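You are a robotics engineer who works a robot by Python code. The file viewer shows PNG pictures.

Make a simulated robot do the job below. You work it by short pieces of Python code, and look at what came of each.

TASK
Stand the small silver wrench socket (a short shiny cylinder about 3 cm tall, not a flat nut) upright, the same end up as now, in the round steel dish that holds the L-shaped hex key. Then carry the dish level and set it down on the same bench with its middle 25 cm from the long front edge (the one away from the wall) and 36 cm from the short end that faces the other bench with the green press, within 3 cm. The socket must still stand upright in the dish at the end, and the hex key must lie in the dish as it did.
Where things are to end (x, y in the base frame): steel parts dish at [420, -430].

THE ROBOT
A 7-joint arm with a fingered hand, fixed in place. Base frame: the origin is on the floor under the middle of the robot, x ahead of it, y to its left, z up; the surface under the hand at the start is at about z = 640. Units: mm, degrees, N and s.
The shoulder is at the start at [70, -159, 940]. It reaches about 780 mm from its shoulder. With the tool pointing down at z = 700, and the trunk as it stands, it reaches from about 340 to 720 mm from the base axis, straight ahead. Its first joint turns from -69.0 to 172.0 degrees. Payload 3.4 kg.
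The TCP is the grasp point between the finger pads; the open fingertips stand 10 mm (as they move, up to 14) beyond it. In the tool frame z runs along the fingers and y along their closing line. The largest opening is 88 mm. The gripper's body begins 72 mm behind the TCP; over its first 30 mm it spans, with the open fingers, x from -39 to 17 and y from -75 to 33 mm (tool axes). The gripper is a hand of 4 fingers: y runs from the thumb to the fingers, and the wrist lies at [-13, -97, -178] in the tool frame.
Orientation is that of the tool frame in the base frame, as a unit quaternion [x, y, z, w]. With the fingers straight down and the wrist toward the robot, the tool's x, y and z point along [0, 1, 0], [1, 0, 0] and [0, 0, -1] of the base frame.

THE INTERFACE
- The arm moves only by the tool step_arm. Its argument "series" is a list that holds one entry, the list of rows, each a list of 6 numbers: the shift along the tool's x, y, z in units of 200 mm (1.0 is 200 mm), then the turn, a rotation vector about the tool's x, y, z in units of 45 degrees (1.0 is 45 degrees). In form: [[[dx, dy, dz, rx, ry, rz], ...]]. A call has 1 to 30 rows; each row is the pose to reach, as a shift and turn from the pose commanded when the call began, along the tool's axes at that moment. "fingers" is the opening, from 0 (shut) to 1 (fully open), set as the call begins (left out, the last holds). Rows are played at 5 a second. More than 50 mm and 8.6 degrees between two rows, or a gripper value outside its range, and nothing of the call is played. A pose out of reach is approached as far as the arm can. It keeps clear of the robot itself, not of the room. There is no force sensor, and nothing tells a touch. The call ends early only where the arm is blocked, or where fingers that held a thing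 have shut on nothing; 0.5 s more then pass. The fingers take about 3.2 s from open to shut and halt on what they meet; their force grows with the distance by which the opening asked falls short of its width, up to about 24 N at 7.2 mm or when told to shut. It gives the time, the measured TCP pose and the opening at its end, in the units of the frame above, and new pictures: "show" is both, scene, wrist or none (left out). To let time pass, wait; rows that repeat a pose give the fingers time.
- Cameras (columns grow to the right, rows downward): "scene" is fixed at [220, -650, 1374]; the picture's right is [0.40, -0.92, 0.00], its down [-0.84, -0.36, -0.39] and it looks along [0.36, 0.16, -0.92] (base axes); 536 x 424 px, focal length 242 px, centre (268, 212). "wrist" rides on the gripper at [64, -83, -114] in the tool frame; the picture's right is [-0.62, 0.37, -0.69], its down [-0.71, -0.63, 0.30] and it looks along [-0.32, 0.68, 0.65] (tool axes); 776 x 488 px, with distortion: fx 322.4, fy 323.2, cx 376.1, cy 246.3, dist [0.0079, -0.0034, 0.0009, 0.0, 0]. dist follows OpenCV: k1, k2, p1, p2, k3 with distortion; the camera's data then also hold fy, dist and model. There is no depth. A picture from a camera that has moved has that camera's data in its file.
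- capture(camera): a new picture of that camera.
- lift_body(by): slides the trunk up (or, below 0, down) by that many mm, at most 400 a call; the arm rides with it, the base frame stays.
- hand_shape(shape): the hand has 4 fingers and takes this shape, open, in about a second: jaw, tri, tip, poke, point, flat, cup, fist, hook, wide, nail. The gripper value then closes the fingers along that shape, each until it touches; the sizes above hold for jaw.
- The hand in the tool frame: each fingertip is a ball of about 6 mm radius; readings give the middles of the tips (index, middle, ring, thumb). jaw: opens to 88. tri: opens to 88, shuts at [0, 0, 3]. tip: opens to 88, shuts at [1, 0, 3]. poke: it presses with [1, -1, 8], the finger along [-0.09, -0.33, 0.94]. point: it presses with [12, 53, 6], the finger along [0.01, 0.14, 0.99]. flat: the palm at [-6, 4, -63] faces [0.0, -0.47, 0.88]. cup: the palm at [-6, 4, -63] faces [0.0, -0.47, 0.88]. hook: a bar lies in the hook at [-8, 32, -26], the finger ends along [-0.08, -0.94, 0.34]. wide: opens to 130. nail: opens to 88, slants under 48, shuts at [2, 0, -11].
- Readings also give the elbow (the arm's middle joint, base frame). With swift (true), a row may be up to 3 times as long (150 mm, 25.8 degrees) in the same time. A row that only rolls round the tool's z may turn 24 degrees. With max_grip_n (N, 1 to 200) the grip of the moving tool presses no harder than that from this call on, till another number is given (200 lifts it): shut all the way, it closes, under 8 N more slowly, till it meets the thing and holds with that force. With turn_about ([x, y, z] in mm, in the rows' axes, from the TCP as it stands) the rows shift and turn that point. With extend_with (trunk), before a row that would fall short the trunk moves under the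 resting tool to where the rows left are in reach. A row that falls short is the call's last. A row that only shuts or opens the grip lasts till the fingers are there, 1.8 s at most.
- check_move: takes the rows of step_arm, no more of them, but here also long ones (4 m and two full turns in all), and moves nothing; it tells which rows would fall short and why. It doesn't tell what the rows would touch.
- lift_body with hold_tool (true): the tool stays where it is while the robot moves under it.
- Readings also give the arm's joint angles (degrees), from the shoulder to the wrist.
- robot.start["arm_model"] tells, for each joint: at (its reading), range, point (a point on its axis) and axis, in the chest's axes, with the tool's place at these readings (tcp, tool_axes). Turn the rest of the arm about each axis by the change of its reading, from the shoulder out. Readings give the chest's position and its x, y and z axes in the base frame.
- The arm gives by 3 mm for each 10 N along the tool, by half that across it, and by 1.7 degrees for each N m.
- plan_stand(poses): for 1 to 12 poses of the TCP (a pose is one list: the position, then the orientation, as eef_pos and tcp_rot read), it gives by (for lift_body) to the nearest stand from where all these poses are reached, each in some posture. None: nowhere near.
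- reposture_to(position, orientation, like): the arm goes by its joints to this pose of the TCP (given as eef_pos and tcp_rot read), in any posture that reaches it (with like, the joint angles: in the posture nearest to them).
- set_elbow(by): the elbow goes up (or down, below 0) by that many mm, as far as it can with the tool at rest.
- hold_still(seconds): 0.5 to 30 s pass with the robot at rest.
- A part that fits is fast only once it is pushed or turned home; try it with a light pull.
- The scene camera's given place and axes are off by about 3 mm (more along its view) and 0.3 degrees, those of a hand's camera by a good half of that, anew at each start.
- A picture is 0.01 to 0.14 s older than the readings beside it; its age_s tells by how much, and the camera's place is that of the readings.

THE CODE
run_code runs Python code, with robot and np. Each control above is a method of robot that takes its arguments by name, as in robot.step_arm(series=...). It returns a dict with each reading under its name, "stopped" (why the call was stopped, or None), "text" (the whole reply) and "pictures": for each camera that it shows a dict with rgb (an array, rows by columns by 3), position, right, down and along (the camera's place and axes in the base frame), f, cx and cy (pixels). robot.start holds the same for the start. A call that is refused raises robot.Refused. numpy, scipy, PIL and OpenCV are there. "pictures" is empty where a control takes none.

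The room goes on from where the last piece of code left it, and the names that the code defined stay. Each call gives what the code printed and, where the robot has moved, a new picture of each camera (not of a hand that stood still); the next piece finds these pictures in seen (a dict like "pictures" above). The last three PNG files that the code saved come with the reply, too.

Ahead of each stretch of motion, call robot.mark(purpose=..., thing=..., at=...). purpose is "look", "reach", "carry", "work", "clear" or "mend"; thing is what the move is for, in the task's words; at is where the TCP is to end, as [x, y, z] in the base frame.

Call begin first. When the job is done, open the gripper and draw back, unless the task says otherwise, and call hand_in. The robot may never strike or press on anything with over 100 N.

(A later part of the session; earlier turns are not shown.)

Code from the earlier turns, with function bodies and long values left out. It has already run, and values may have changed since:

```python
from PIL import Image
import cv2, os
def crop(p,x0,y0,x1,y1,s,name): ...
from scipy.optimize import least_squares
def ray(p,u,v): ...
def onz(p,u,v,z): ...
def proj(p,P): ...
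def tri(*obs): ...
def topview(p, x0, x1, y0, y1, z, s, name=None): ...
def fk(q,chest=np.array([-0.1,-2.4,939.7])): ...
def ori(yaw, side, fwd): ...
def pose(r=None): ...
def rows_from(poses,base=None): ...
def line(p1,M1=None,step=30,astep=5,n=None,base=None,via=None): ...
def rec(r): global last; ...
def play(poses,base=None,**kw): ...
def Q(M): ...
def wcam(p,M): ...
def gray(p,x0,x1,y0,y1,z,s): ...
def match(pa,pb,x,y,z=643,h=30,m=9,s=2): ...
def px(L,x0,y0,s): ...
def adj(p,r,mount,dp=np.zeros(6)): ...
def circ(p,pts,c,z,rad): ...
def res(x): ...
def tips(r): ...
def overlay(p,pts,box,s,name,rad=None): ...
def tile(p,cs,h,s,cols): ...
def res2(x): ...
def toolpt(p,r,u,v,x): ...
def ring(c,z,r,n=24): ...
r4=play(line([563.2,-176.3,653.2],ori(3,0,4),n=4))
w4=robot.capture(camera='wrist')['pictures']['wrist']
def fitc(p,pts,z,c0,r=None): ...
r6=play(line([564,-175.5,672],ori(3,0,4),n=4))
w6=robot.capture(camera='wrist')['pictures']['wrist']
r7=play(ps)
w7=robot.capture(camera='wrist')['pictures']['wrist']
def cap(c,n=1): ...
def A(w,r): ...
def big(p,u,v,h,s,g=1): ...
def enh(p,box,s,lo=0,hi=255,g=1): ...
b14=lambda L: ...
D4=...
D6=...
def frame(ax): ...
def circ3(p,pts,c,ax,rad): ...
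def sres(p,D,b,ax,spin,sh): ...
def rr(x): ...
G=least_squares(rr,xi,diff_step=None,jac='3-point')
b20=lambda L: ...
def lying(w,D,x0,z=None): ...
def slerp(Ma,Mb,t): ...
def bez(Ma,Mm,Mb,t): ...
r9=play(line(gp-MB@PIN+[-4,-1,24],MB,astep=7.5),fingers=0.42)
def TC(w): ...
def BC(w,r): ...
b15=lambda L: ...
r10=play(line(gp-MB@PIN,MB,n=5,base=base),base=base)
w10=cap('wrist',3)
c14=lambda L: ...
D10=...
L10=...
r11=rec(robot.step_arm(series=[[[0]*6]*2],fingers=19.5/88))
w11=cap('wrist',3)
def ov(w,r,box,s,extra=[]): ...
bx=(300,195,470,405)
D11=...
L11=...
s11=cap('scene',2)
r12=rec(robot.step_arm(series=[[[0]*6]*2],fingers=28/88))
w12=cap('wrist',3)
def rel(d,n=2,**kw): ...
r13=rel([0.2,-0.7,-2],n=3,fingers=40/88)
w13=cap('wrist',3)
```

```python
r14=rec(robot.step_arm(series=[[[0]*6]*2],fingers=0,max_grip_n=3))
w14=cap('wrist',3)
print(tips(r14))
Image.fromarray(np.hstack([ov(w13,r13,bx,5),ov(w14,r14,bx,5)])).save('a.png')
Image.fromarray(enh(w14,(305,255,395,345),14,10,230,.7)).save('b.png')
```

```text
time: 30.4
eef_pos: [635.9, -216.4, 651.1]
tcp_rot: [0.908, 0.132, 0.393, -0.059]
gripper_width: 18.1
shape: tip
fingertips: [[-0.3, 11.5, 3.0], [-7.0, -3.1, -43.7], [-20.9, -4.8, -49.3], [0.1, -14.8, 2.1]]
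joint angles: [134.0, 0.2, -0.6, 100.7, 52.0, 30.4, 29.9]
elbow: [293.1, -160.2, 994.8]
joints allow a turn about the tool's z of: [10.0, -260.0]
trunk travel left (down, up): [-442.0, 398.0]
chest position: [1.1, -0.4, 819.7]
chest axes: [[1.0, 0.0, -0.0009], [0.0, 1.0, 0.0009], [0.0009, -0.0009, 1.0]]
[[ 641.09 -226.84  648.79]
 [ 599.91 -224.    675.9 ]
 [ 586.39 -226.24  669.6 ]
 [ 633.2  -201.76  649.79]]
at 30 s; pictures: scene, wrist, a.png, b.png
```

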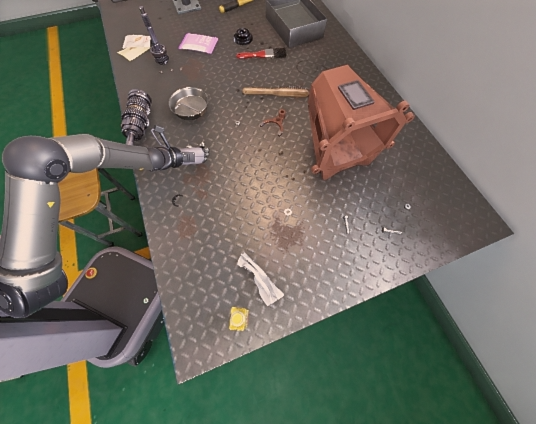

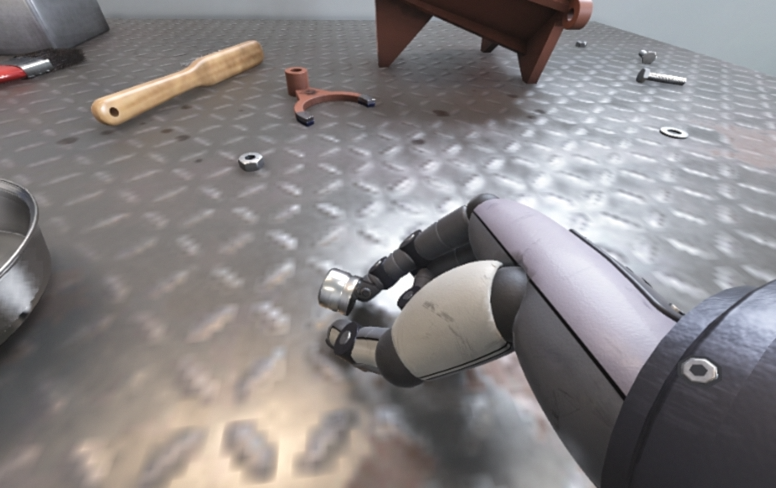

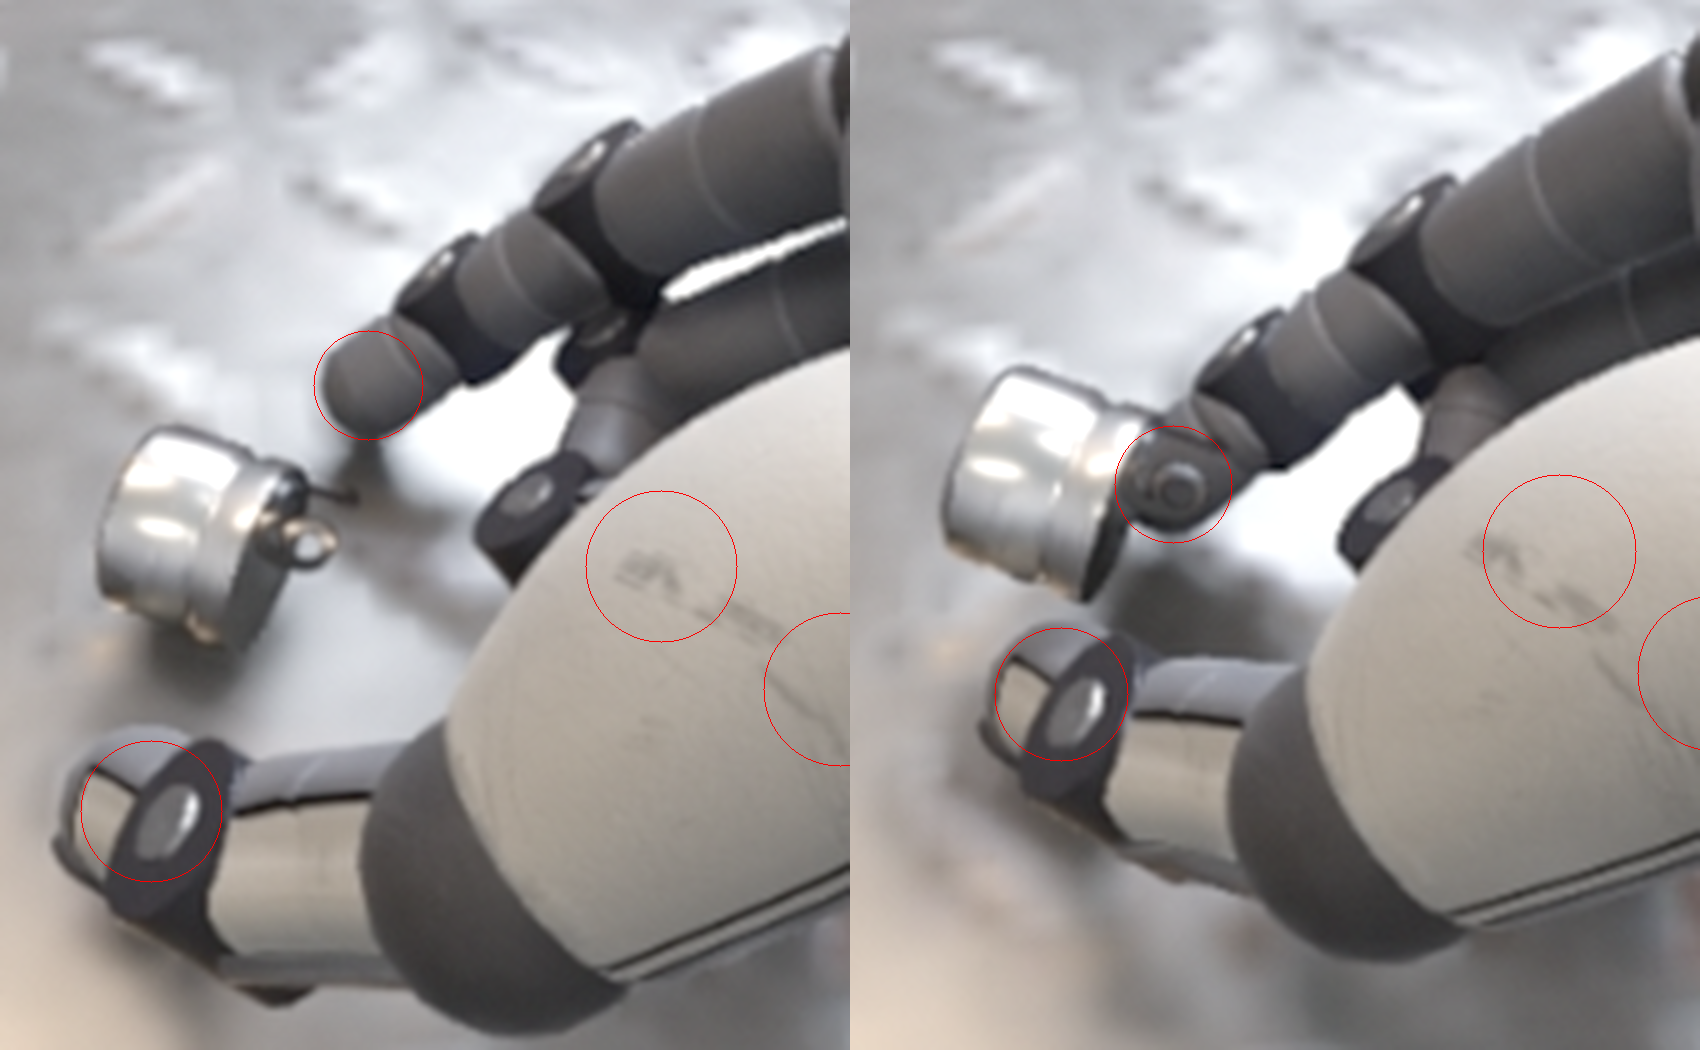

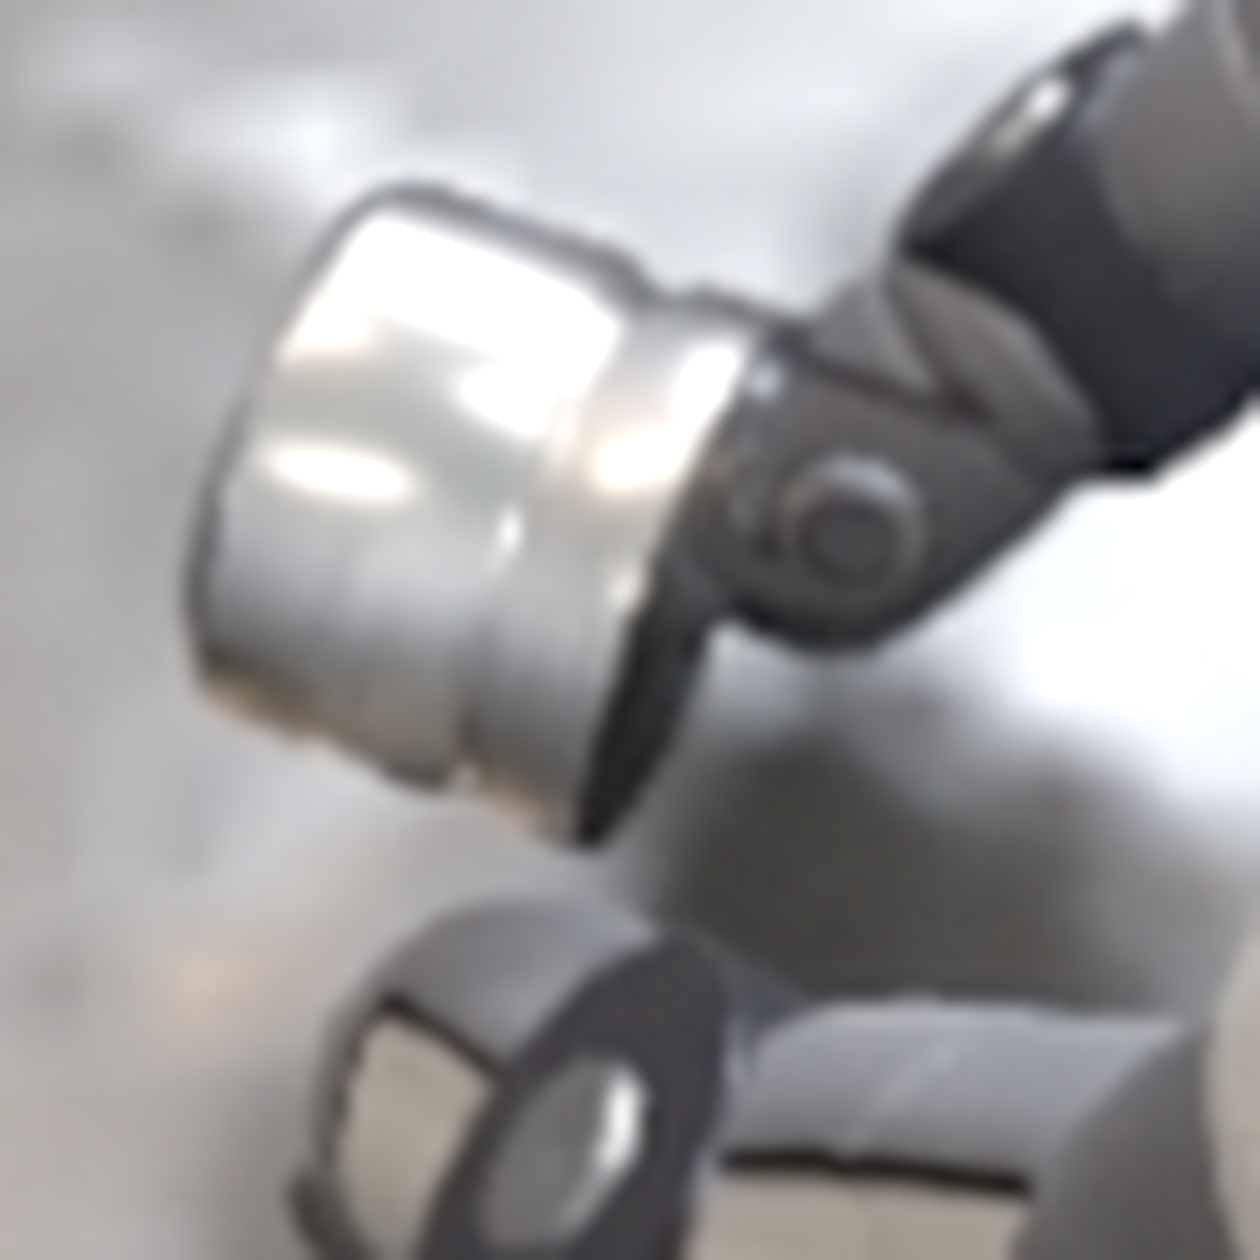

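```python
D13=dict(top=c14([(755,475),(785,500),(790,590),(742,775),(700,865),(650,945),(595,975),(555,900),(585,780),(625,670),(690,550)]),band=c14([(455,870),(472,750),(530,610),(595,480)]),bot=c14([(360,365),(300,430),(238,550),(205,660),(198,760),(212,820)]))
D14=dict(top=c14([(800,335),(760,345),(710,430),(660,540),(615,660),(585,770),(580,845),(610,835),(670,730),(715,630)]),band=c14([(470,760),(485,630),(540,480),(615,340)]),bot=c14([(370,195),(305,265),(245,390),(200,500),(182,600),(200,675)]))
L13=lying(BC(w13,r13),D13,[654,-212,651,np.radians(200),0])
L14=lying(BC(w14,r13),D14,[654,-212,651,np.radians(200),0])
def relsock(L,T):
    ax=np.array([np.cos(L[3]),np.sin(L[3]),L[4]]);ax/=np.linalg.norm(ax);lat=np.cross([0,0,1],ax);lat/=np.linalg.norm(lat);up=np.cross(ax,lat)
    o=(T-L[:3])@np.c_[ax,lat,up];return np.c_[o,np.hypot(o[:,1],o[:,2])]
print(relsock(L14,tips(r14)));print(relsock(L11,tips(r11)));print(relsock(L13,tips(r12)))
def sockpts(L,r):
    P,M=pose(r);e1,e2,ax=frame(np.array([np.cos(L[3]),np.sin(L[3]),L[4]]));t=np.linspace(0,6.28,40)
    return (np.vstack([L[:3]+h*ax+9.3*(np.outer(np.cos(t),e1)+np.outer(np.sin(t),e2)) for h in(0,13.3,29)])-P)@M
Image.fromarray(np.hstack([ov(w13,r13,bx,5,sockpts(L13,r13)),ov(w14,r14,bx,5,sockpts(L14,r13))])).save('a.png')
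```

```text
[ 650.81 -210.77  652.61] [194.49  -0.96] [0.35 0.34 0.69] [0.45 0.43] 1.756206592635349
[ 648.94 -209.41  664.37] [197.45  -7.4 ] [0.35 0.34 0.66] [0.42 0.39] 1.9872436984036954
[[ 14.61  14.28 -13.83  19.88]
 [ 49.26  -0.78  17.98  18.  ]
 [ 63.52  -2.7   13.47  13.73]
 [ 14.49 -12.02 -12.84  17.59]]
[[ 13.58  14.79   5.47  15.77]
 [ 56.28  -0.39  34.69  34.69]
 [ 70.47  -2.16  30.3   30.38]
 [ 14.72 -14.58   6.61  16.01]]
[[ 13.65  19.4    0.73  19.41]
 [ 54.33   0.81  28.7   28.71]
 [ 69.97  -1.73  22.61  22.67]
 [ 14.43 -16.5    1.73  16.59]]
at 30 s; pictures: a.png
```

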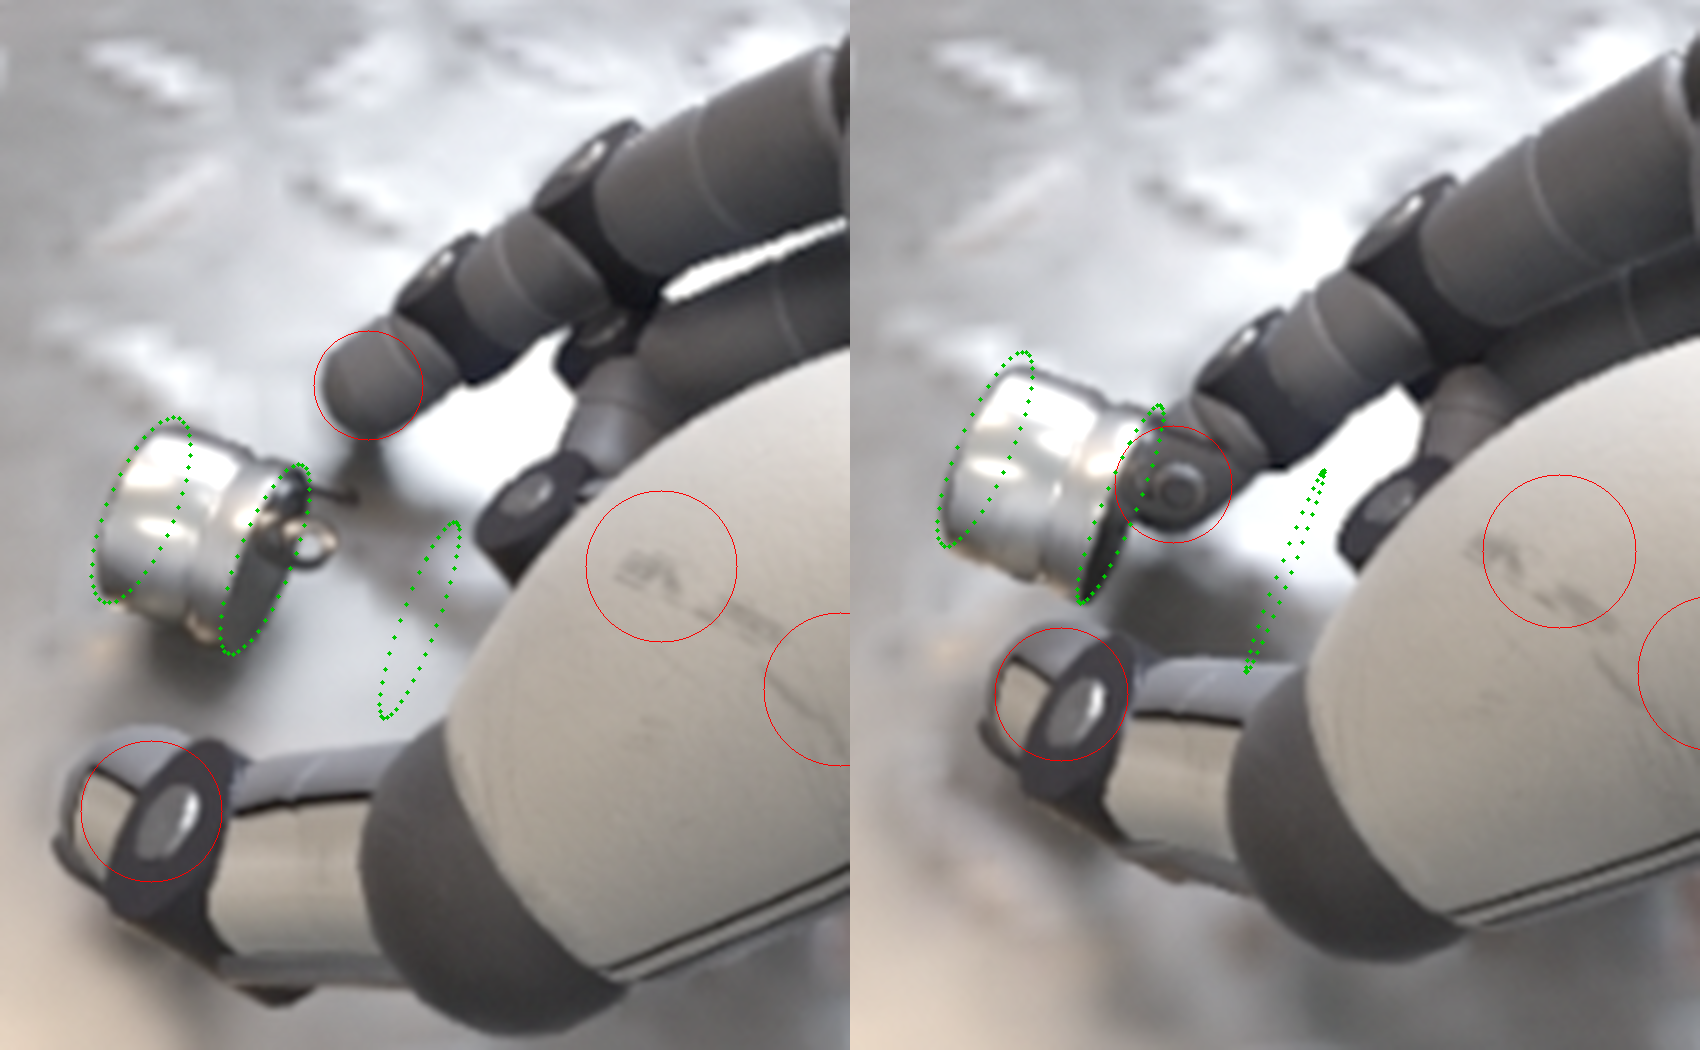

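```python
r15=rec(robot.step_arm(series=[[[0]*6]*3],fingers=0,max_grip_n=6))
w15=cap('wrist',3)
print(tips(r15))
Image.fromarray(np.hstack([ov(w14,r14,bx,5),ov(w15,r15,bx,5)])).save('a.png')
Image.fromarray(enh(w15,(305,255,395,345),14,10,230,.7)).save('b.png')
```

```text
time: 31.6
eef_pos: [635.9, -216.4, 651.1]
tcp_rot: [0.908, 0.132, 0.394, -0.059]
gripper_width: 14.2
shape: tip
fingertips: [[1.6, 8.3, 2.0], [-6.6, -2.3, -46.8], [-21.2, -5.3, -51.9], [0.3, -11.6, 2.1]]
joint angles: [134.0, 0.2, -0.6, 100.7, 51.9, 30.4, 29.9]
elbow: [293.1, -160.2, 994.8]
joints allow a turn about the tool's z of: [10.0, -260.0]
trunk travel left (down, up): [-442.0, 398.0]
chest position: [1.1, -0.4, 819.7]
chest axes: [[1.0, 0.0, -0.0009], [0.0, 1.0, 0.0009], [0.0009, -0.0009, 1.0]]
[[ 640.72 -223.62  650.88]
 [ 598.18 -225.35  678.24]
 [ 584.2  -226.37  671.06]
 [ 634.25 -204.78  649.92]]
at 32 s; pictures: scene, wrist, a.png, b.png
```

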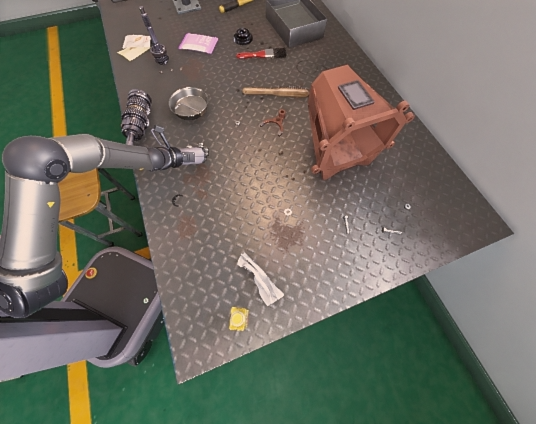

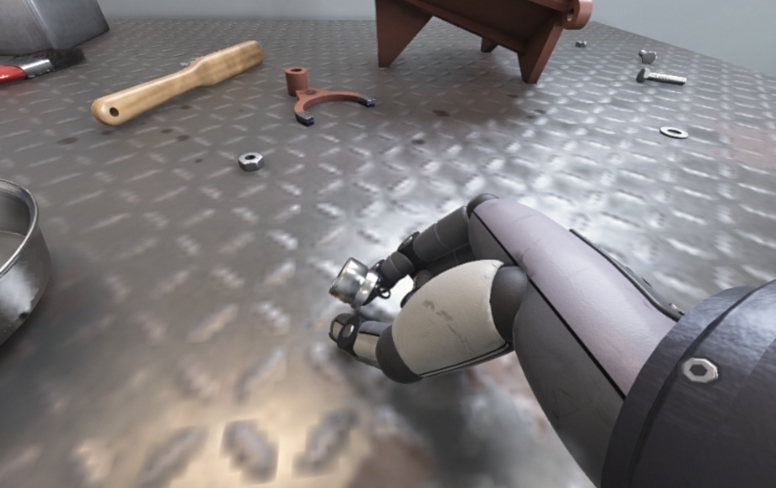

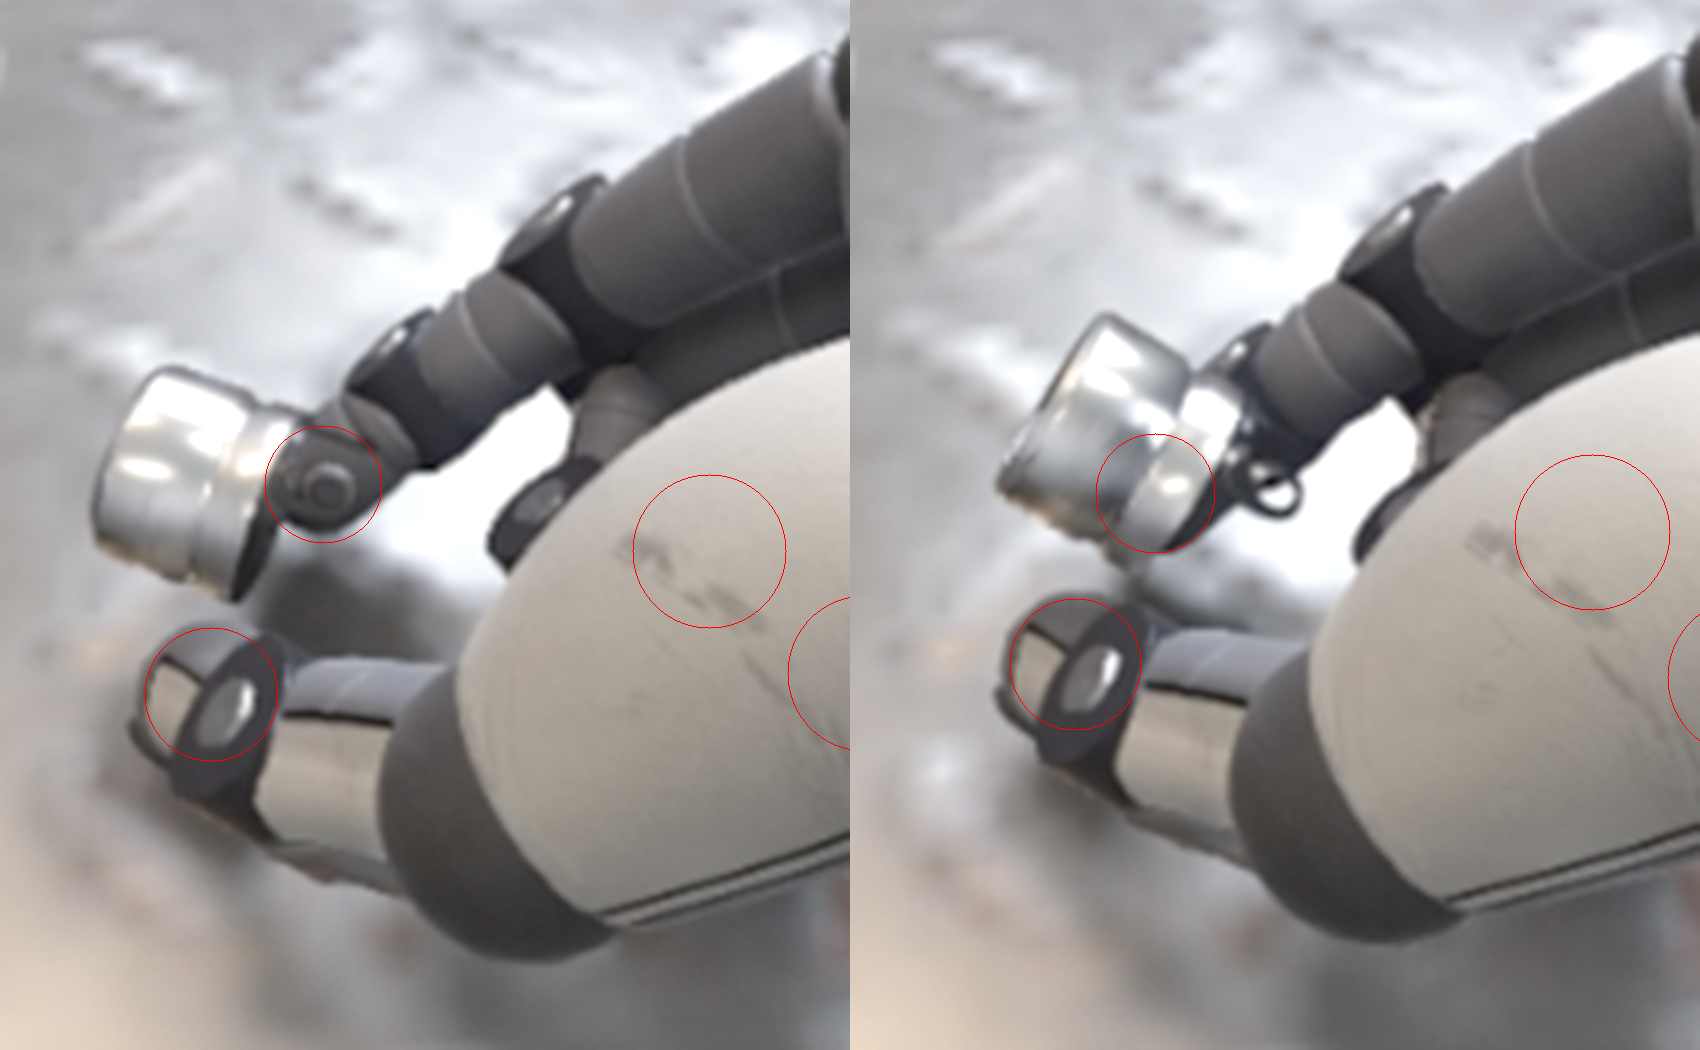

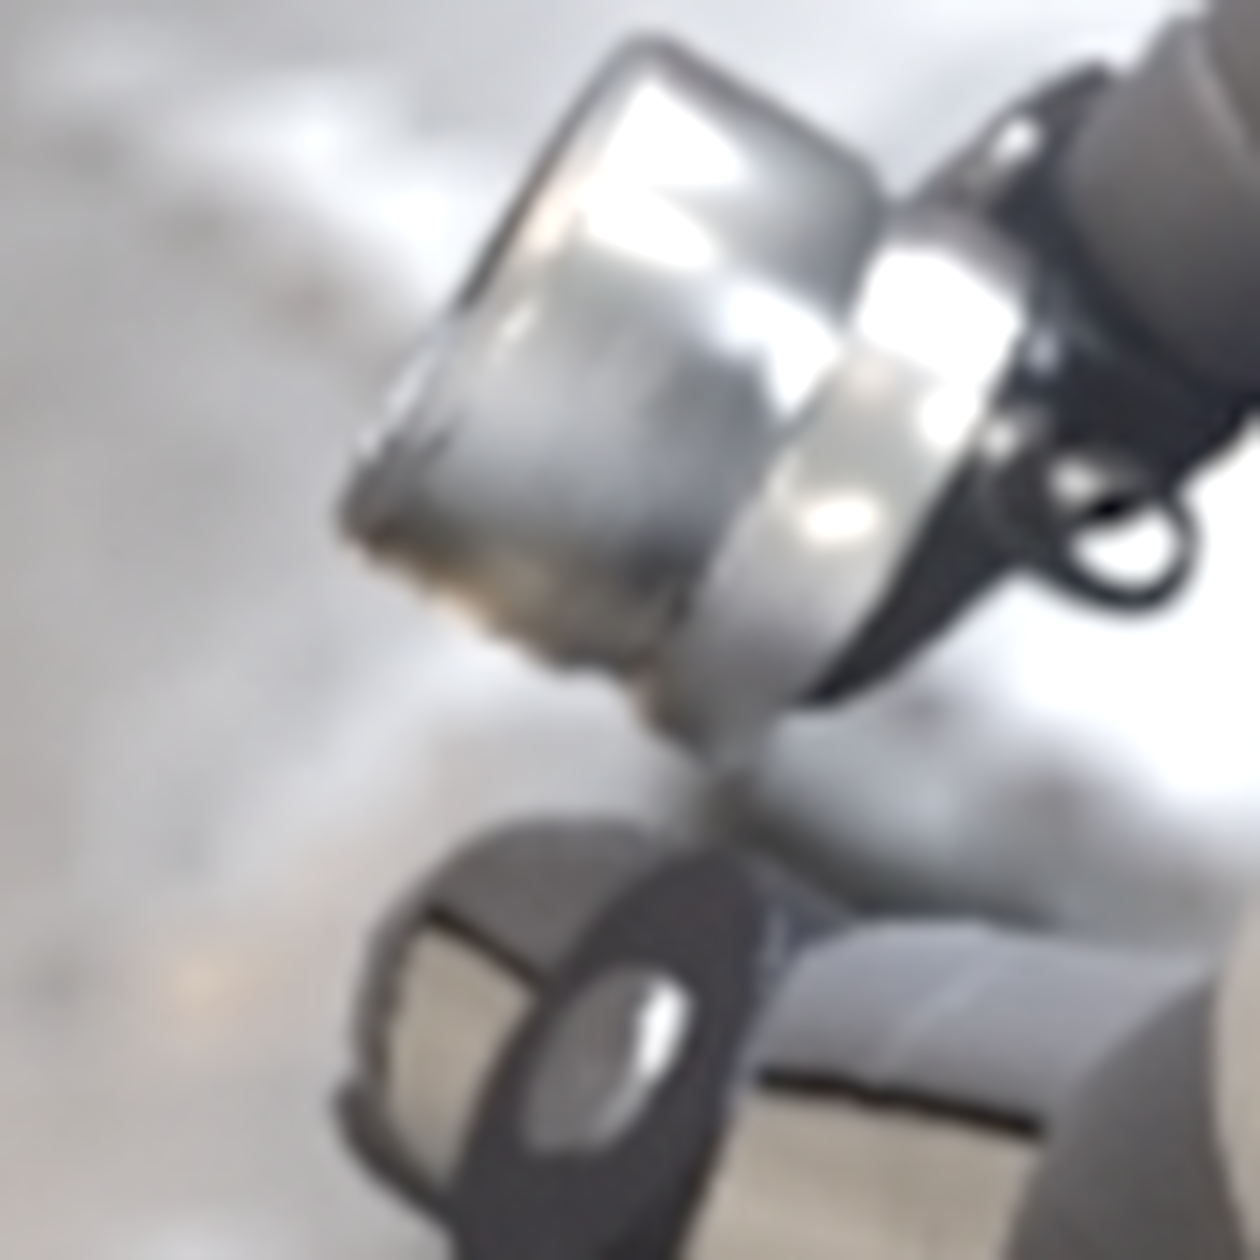

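```python
D15=dict(top=c14([(1035,290),(1020,370),(975,460),(900,575),(830,670),(775,715),(850,695),(930,650),(1010,575)]),band=c14([(885,230),(830,370),(760,475),(700,580),(665,650)]),bot=c14([(625,40),(560,130),(490,250),(430,350),(370,440),(335,515)]))
for t0 in (-.5,0,.4): L15=lying(BC(w15,r13),D15,[645,-212,668,np.radians(180),t0])
Image.fromarray(enh(w15,(320,245,420,345),13,10,255,1.0)).save('b.png')
Image.fromarray(np.hstack([ov(w14,r14,bx,5,sockpts(L14,r13)),ov(w15,r15,bx,5,sockpts(L15,r13))])).save('a.png')
def tp(u,v,x):
    o,d=ray(TC(w15),*px([(u,v)],300,195,5)[0]);return o+d*(x-o[0])/d[0]
for n,uv,x in[('13 IP',(167,822),8),('13 DIP',(440,265),9.5),('13 PIP',(588,160),13),('13 mDIP',(530,495),-1),('14 IP',(230,712),8),('14 DIP',(385,343),9.5),('14 PIP',(553,215),13),('14 mDIP',(545,500),-1),('15 IP',(243,680),8),('15 DIP',(385,355),9.5),('15 PIP',(552,222),13)]: print(n,tp(*uv,x))
s15=cap('scene',3);crop(s15,175,125,225,175,22,'c.png')
```

```text
[ 628.28 -198.41  697.42] [199.33 -26.85] [0.29 0.53 0.62] [0.37 0.42] 4.511400324124301
[ 633.38 -201.46  687.53] [200.59 -24.24] [0.25 0.48 0.58] [0.46 0.29] 4.503848827574617
[ 639.62 -209.68  675.57] [191.84 -10.62] [0.33 0.46 0.59] [0.43 0.4 ] 4.817043033879587
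13 IP [  8.   -34.85 -15.31]
13 DIP [  9.5   27.1  -14.27]
13 PIP [ 13.    27.9  -35.38]
13 mDIP [ -1.     1.82 -28.08]
14 IP [  8.   -25.36 -15.98]
14 DIP [  9.5   16.49 -12.08]
14 PIP [ 13.    20.53 -34.13]
14 mDIP [ -1.     0.64 -30.21]
15 IP [  8.   -22.29 -15.46]
15 DIP [  9.5   14.35 -13.22]
15 PIP [ 13.    19.37 -34.47]
at 32 s; pictures: b.png, a.png, c.png
```

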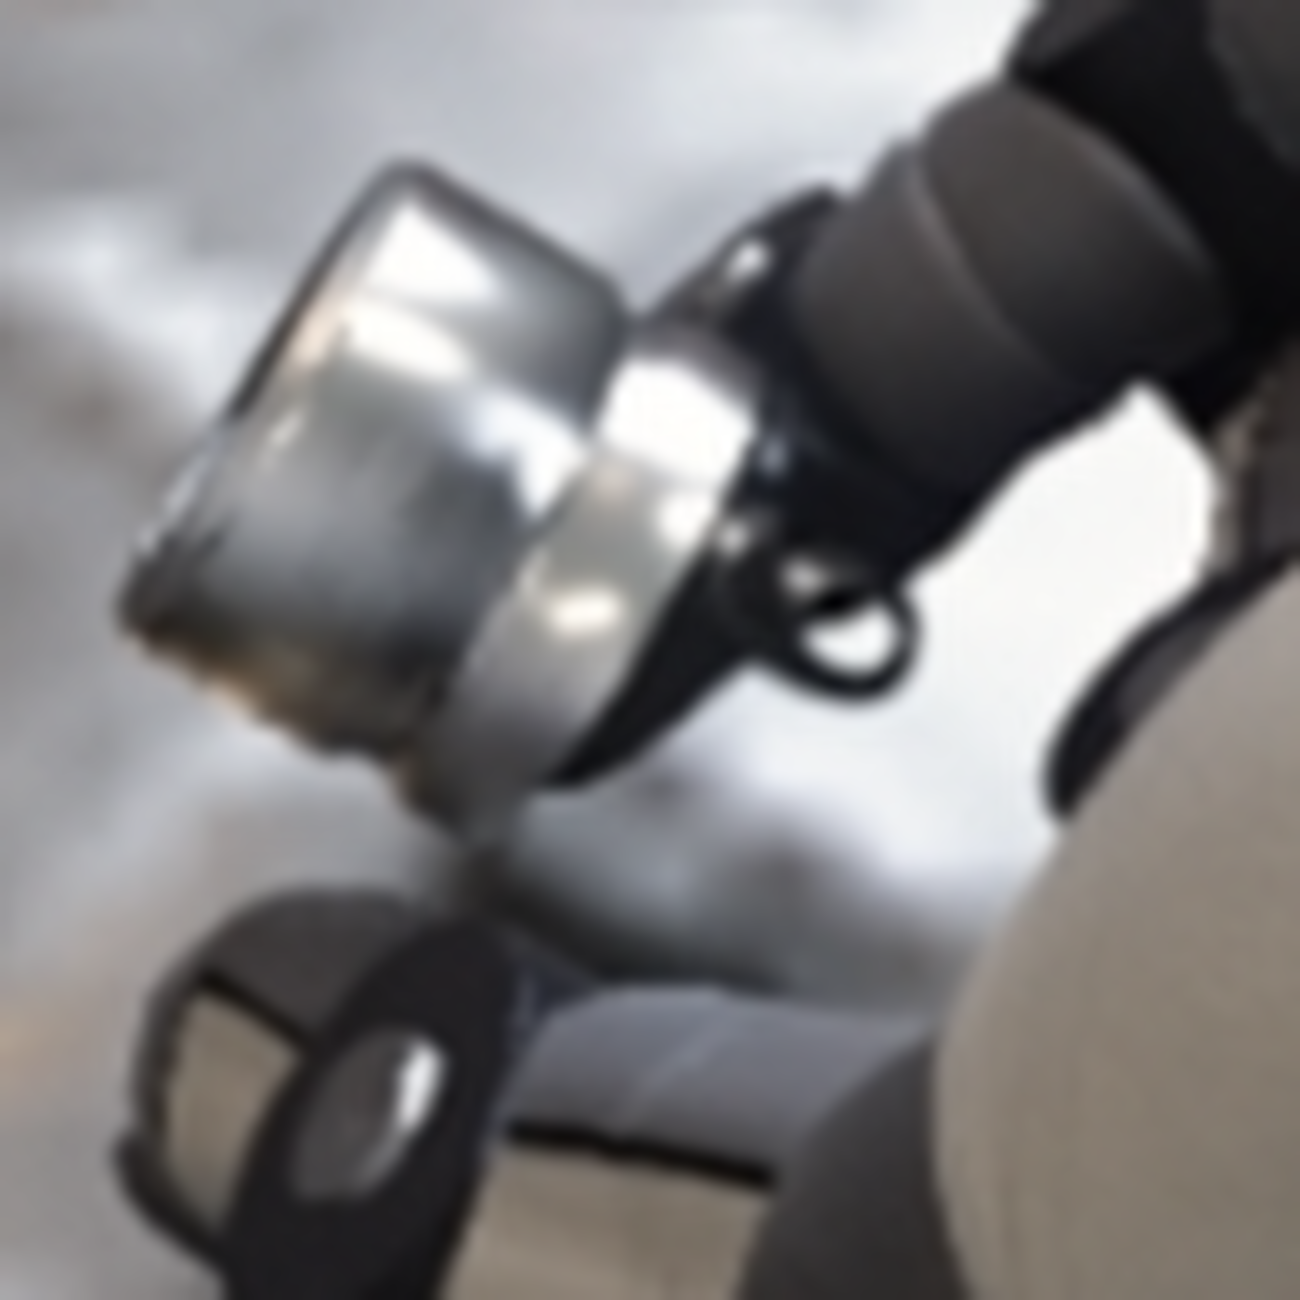

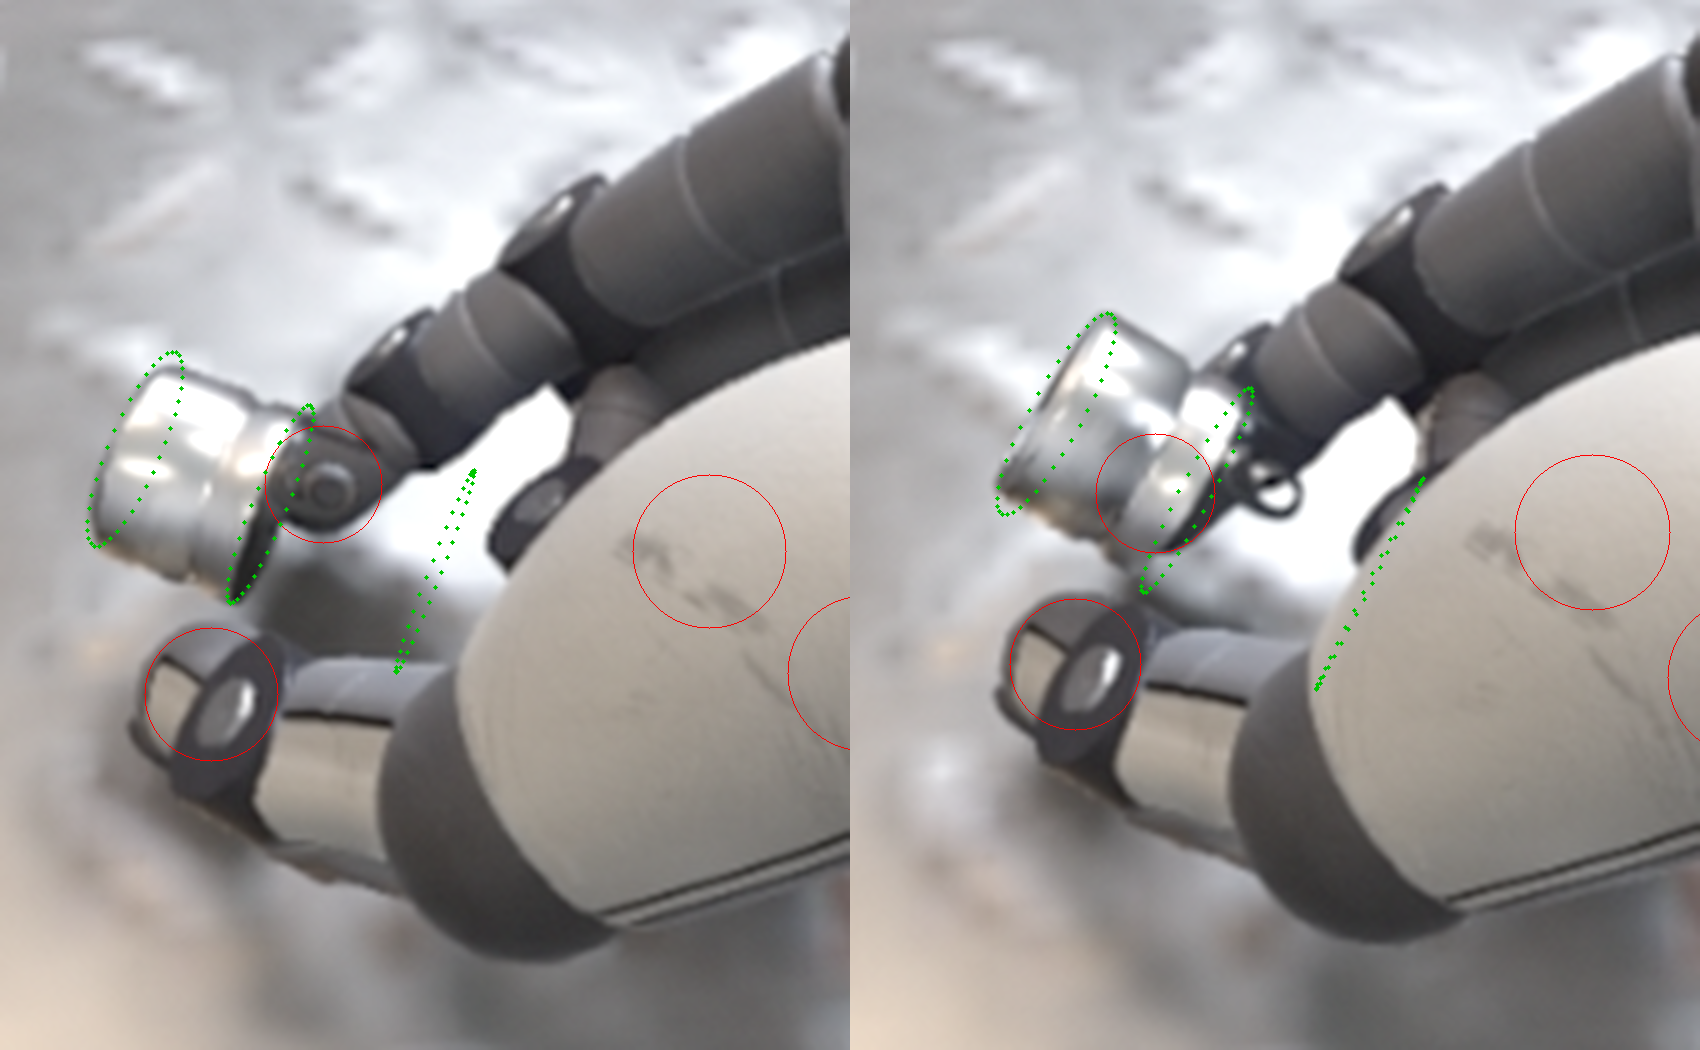

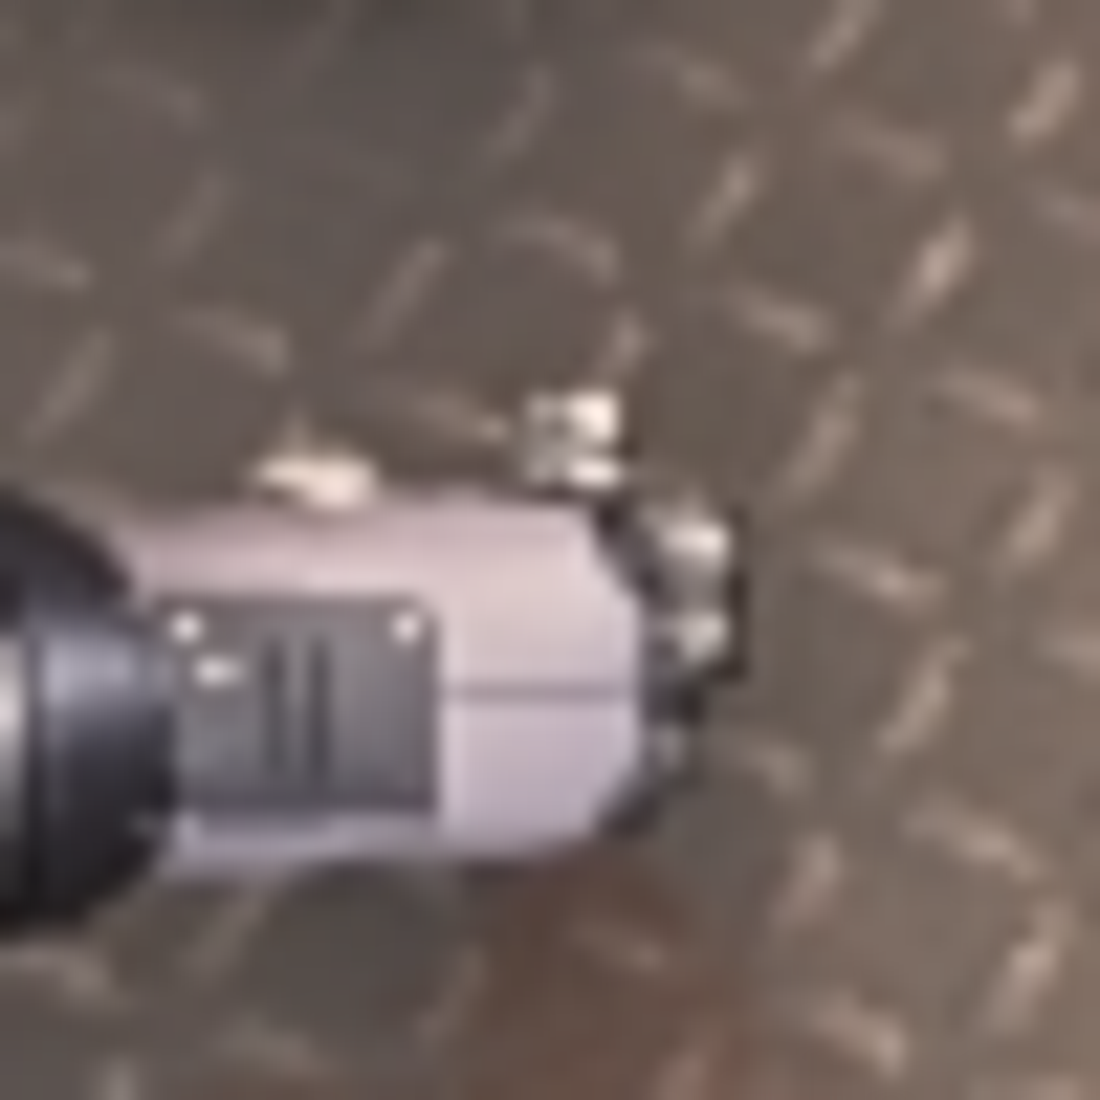

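```python
def fit2(w,D,x0):
    p=TC(w)
    def f(x):
        b=x[:3];ax=x[3:6]/np.linalg.norm(x[3:6]);o=[[(np.linalg.norm(x[3:6])-1)*10]]
        for k,h,r_ in(('top',13.3,9.3),('band',9.9,9.0),('bot',0.3,8.9)):
            if k in D:o.append(circ3(p,D[k],b+h*ax,ax,r_))
        for u in D.get('side',[]):
            oo,d=ray(p,*u);n=np.cross(d,ax);n/=np.linalg.norm(n);o.append([(abs((b-oo)@n)-9.25)*2.2*1.5])
        return np.concatenate(o)
    g=least_squares(f,x0,jac='3-point',loss='soft_l1',f_scale=.5);print(g.x,np.sqrt(np.mean(g.fun**2)).round(2));return g.x
def totool(L,r):
    P,M=pose(r);ax=np.array([np.cos(L[3]),np.sin(L[3]),L[4]]);return np.r_[M.T@(L[:3]-P),M.T@ax/np.linalg.norm(ax)]
D10['side']=c14([(420,365),(560,415),(690,462),(260,885),(390,930),(500,972)])
D11['side']=c14([(450,462),(590,515),(710,565),(265,960)])
D13['side']=c14([(450,352),(590,402),(720,455),(270,868),(400,910),(520,962)])
D14['side']=c14([(450,190),(600,250),(740,302),(270,722),(400,778),(540,835)])
D15=dict(top=c14([(1035,290),(1020,370),(975,460),(900,575),(830,670),(775,725)]),band=c14([(885,230),(830,370),(760,475),(700,580),(665,650)]),bot=c14([(625,40),(560,130),(490,250),(430,340),(370,440),(335,515)]),side=c14([(690,52),(840,148),(990,240),(400,575),(540,655),(690,745)]))
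K={}
K[10]=fit2(w10,D10,totool(L10,r10));K[11]=fit2(w11,D11,totool(L11,r11));K[13]=fit2(w13,D13,totool(L13,r13));K[14]=fit2(w14,D14,totool(L14,r13))
K[15]=fit2(w15,D15,totool([643,-212,670,np.radians(190),-.5],r13))
K[6]=fit2(w6,D6,np.array([4,1.4,6.5,-.04,.04,-1]));K[4]=fit2(w4,D4,np.array([0,.6,10.5,0,.07,-1]))
RR={4:r4,6:r6,10:r10,11:r11,13:r13,14:r14,15:r15}
for k in K:
    P,M=pose(RR[k]);print(k,P+M@K[k][:3],M@K[k][3:])
SK={6:[[(7.3,12,3.2),(7.5,17,-11),(10,21,-32)],[(-7.9,6.3,3.3),(-8,13,-11),(-8,19,-32)],[(.2,-11.4,3.1),(1,-20,-15),(1,-28,-40)]],
11:[[(.9,14.4,3.1),(3,18.5,-12.5),(6,22,-34)],[(1.8,-15,2.5),(2,-24.5,-15.5),(2,-32,-40)]],
14:[[(0.3,11.5,3),(3,16.5,-12.5),(6,20.5,-34)],[(.1,-14.8,2.1),(1,-25,-16),(1,-32,-40)],[(-7,-3,-43.7),(-8,1,-30),(-8,22,-35)]],
15:[[(1,8.5,2.3),(3,14.4,-13),(6,19.4,-34)],[(.3,-11.6,2.1),(1,-22.3,-15.5),(1,-31,-40)],[(-7,-2.3,-46.8),(-8,-1,-32),(-8,21,-35)]],
13:[[(-6.5,-4,-39.8),(-8,2,-28),(-8,23,-35)]]}
hs=np.arange(0,38,3);print('h      ',hs)
for k,fs in SK.items():
    b,ax=K[k][:3],K[k][3:]
    for fi,f_ in enumerate(fs):
        f_=np.array(f_,float);Cc=np.vstack([np.linspace(f_[0],f_[1],30),np.linspace(f_[1],f_[2],30)]);h=(Cc-b)@ax;rad=np.linalg.norm(Cc-b-np.outer(h,ax),axis=1)
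        print(k,fi,[ (round(float(np.min((rad-np.sqrt(np.clip(6.3**2-(h-H)**2,0,None)))[abs(h-H)<6.3])),1) if (abs(h-H)<6.3).any() else None) for H in hs])
```

```text
[10.99 -0.1  13.67 -0.69  0.01 -0.73] 0.61
[ 7.94 -0.77 15.55 -0.71 -0.05 -0.7 ] 0.53
[11.21 -0.33 11.3  -0.69 -0.03 -0.73] 0.68
[17.87 -1.17  4.13 -0.76  0.02 -0.65] 0.81
[20.71 -1.02 -8.66 -0.96  0.07 -0.28] 1.24
[ 5.3   0.28  5.71 -0.05  0.04 -1.  ] 0.2
[ 1.42 -1.43  9.43 -0.01  0.08 -1.  ] 0.25
10 [ 653.03 -210.49  652.17] [-0.96 -0.29 -0.01]
11 [ 650.79 -211.39  653.46] [-0.97 -0.23 -0.04]
13 [ 651.25 -211.03  651.65] [-0.97 -0.26 -0.  ]
14 [ 650.18 -210.95  661.32] [-0.95 -0.3  -0.11]
15 [ 643.12 -213.25  672.15] [-0.8  -0.31 -0.51]
6 [ 563.69 -170.28  665.41] [-0.03 -0.05  1.  ]
4 [ 562.25 -174.38  642.61] [ 0.01 -0.02  1.  ]
h       [ 0  3  6  9 12 15 18 21 24 27 30 33 36]
6 0 [6.2, 5.5, 6.2, 7.2, 8.1, 9.1, 10.0, 10.7, 11.3, 11.8, 12.4, 13.0, 13.6]
6 1 [9.0, 8.0, 8.3, 8.8, 9.4, 10.1, 10.8, 11.4, 11.8, 12.3, 12.7, 13.2, 13.7]
6 2 [7.0, 6.5, 7.5, 8.8, 10.3, 11.7, 13.2, 14.7, 15.9, 17.0, 18.1, 19.1, 20.2]
11 0 [None, None, None, 11.4, 10.1, 10.4, 12.3, 15.2, 18.6, 22.2, 25.6, 29.2, 32.9]
11 1 [None, None, None, 10.9, 8.5, 8.1, 9.3, 12.3, 15.5, 18.8, 22.2, 25.4, 28.2]
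14 0 [None, None, None, 12.9, 10.4, 9.3, 9.0, 9.5, 10.8, 12.9, 15.3, 18.3, 21.8]
14 1 [None, None, None, 14.1, 11.4, 10.9, 11.4, 12.5, 14.5, 17.1, 20.2, 22.5, 25.0]
14 2 [None, None, None, None, None, None, None, None, None, None, None, None, 6.9]
15 0 [None, None, None, None, 11.7, 8.2, 7.2, 7.6, 9.9, 17.0, None, None, None]
15 1 [None, None, None, None, 14.4, 12.6, 12.4, 13.6, 17.4, 24.4, 33.1, None, None]
15 2 [None, None, None, None, None, None, None, None, None, None, 9.6, 8.2, 8.4]
13 0 [None, None, None, None, None, None, None, None, None, None, None, None, 10.8]
at 32 s; pictures: none, as the robot has not moved
```

```python
print('angles of 1-tip,1-top,base a,base b,9 centre,9 tail',np.degrees(G.x[4:10]))
def spin(w,r,Kk,uv):
    P,M=pose(r);b,ax=Kk[:3],Kk[3:];up=M.T@[0,0,1.];up-=ax*(up@ax);up/=np.linalg.norm(up);lat=np.cross(ax,up)
    o,d=ray(TC(w),*uv);oo=o-b;o2=np.array([oo@up,oo@lat]);d2=np.array([d@up,d@lat])
    A_,B_,C_=d2@d2,2*o2@d2,o2@o2-9.2**2;t=(-B_-np.sqrt(max(0,B_*B_-4*A_*C_)))/2/A_;q=o2+t*d2
    return round(np.degrees(np.arctan2(q[1],q[0])),1),round((oo+t*d)@ax,1)
for k,w,n9,n1 in((10,w10,(762,695),(878,568)),(11,w11,(772,790),(885,662)),(13,w13,(795,688),(912,553)),(14,w14,(850,530),(980,420))):
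    print(k,spin(w,RR[k],K[k],c14([n9])[0]),spin(w,RR[k],K[k],c14([n1])[0]))
print(spin(w15,r15,K[15],c14([(1115,540)])[0]))
```

```text
angles of 1-tip,1-top,base a,base b,9 centre,9 tail [112.62 129.37 113.42 141.97 164.94 154.53]
10 (np.float64(19.6), np.float64(19.2)) (np.float64(-19.2), np.float64(20.7))
11 (np.float64(13.0), np.float64(18.9)) (np.float64(-32.8), np.float64(19.7))
13 (np.float64(17.7), np.float64(19.2)) (np.float64(-25.5), np.float64(20.2))
14 (np.float64(14.2), np.float64(19.2)) (np.float64(-24.7), np.float64(21.2))
(np.float64(16.8), np.float64(18.8))
at 32 s; pictures: none, as the robot has not moved
```

```python
r16=rec(robot.step_arm(series=[[[0]*6]*2],fingers=38/88))
w16=cap('wrist',3)
print(tips(r16))
Image.fromarray(np.hstack([ov(w13,r13,bx,5),ov(w16,r16,bx,5)])).save('a.png')
Image.fromarray(enh(w16,(305,255,395,345),14,10,230,.7)).save('b.png')
```

```text
time: 33.2
eef_pos: [635.9, -216.4, 651.2]
tcp_rot: [0.908, 0.132, 0.394, -0.059]
gripper_width: 38.0
shape: tip
fingertips: [[-0.3, 25.1, 3.2], [-7.1, -3.4, -40.2], [-21.0, -5.6, -46.9], [-0.4, -25.7, 2.5]]
joint angles: [134.0, 0.2, -0.6, 100.7, 52.0, 30.4, 29.9]
elbow: [293.1, -160.2, 994.8]
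joints allow a turn about the tool's z of: [10.0, -260.0]
trunk travel left (down, up): [-442.0, 398.0]
chest position: [1.1, -0.4, 819.7]
chest axes: [[1.0, 0.0, -0.0008], [0.0, 1.0, 0.0009], [0.0008, -0.0009, 1.0]]
[[ 645.12 -239.83  648.72]
 [ 602.16 -223.    673.47]
 [ 587.74 -224.99  667.9 ]
 [ 630.04 -191.32  649.28]]
at 33 s; pictures: scene, wrist, a.png, b.png
```

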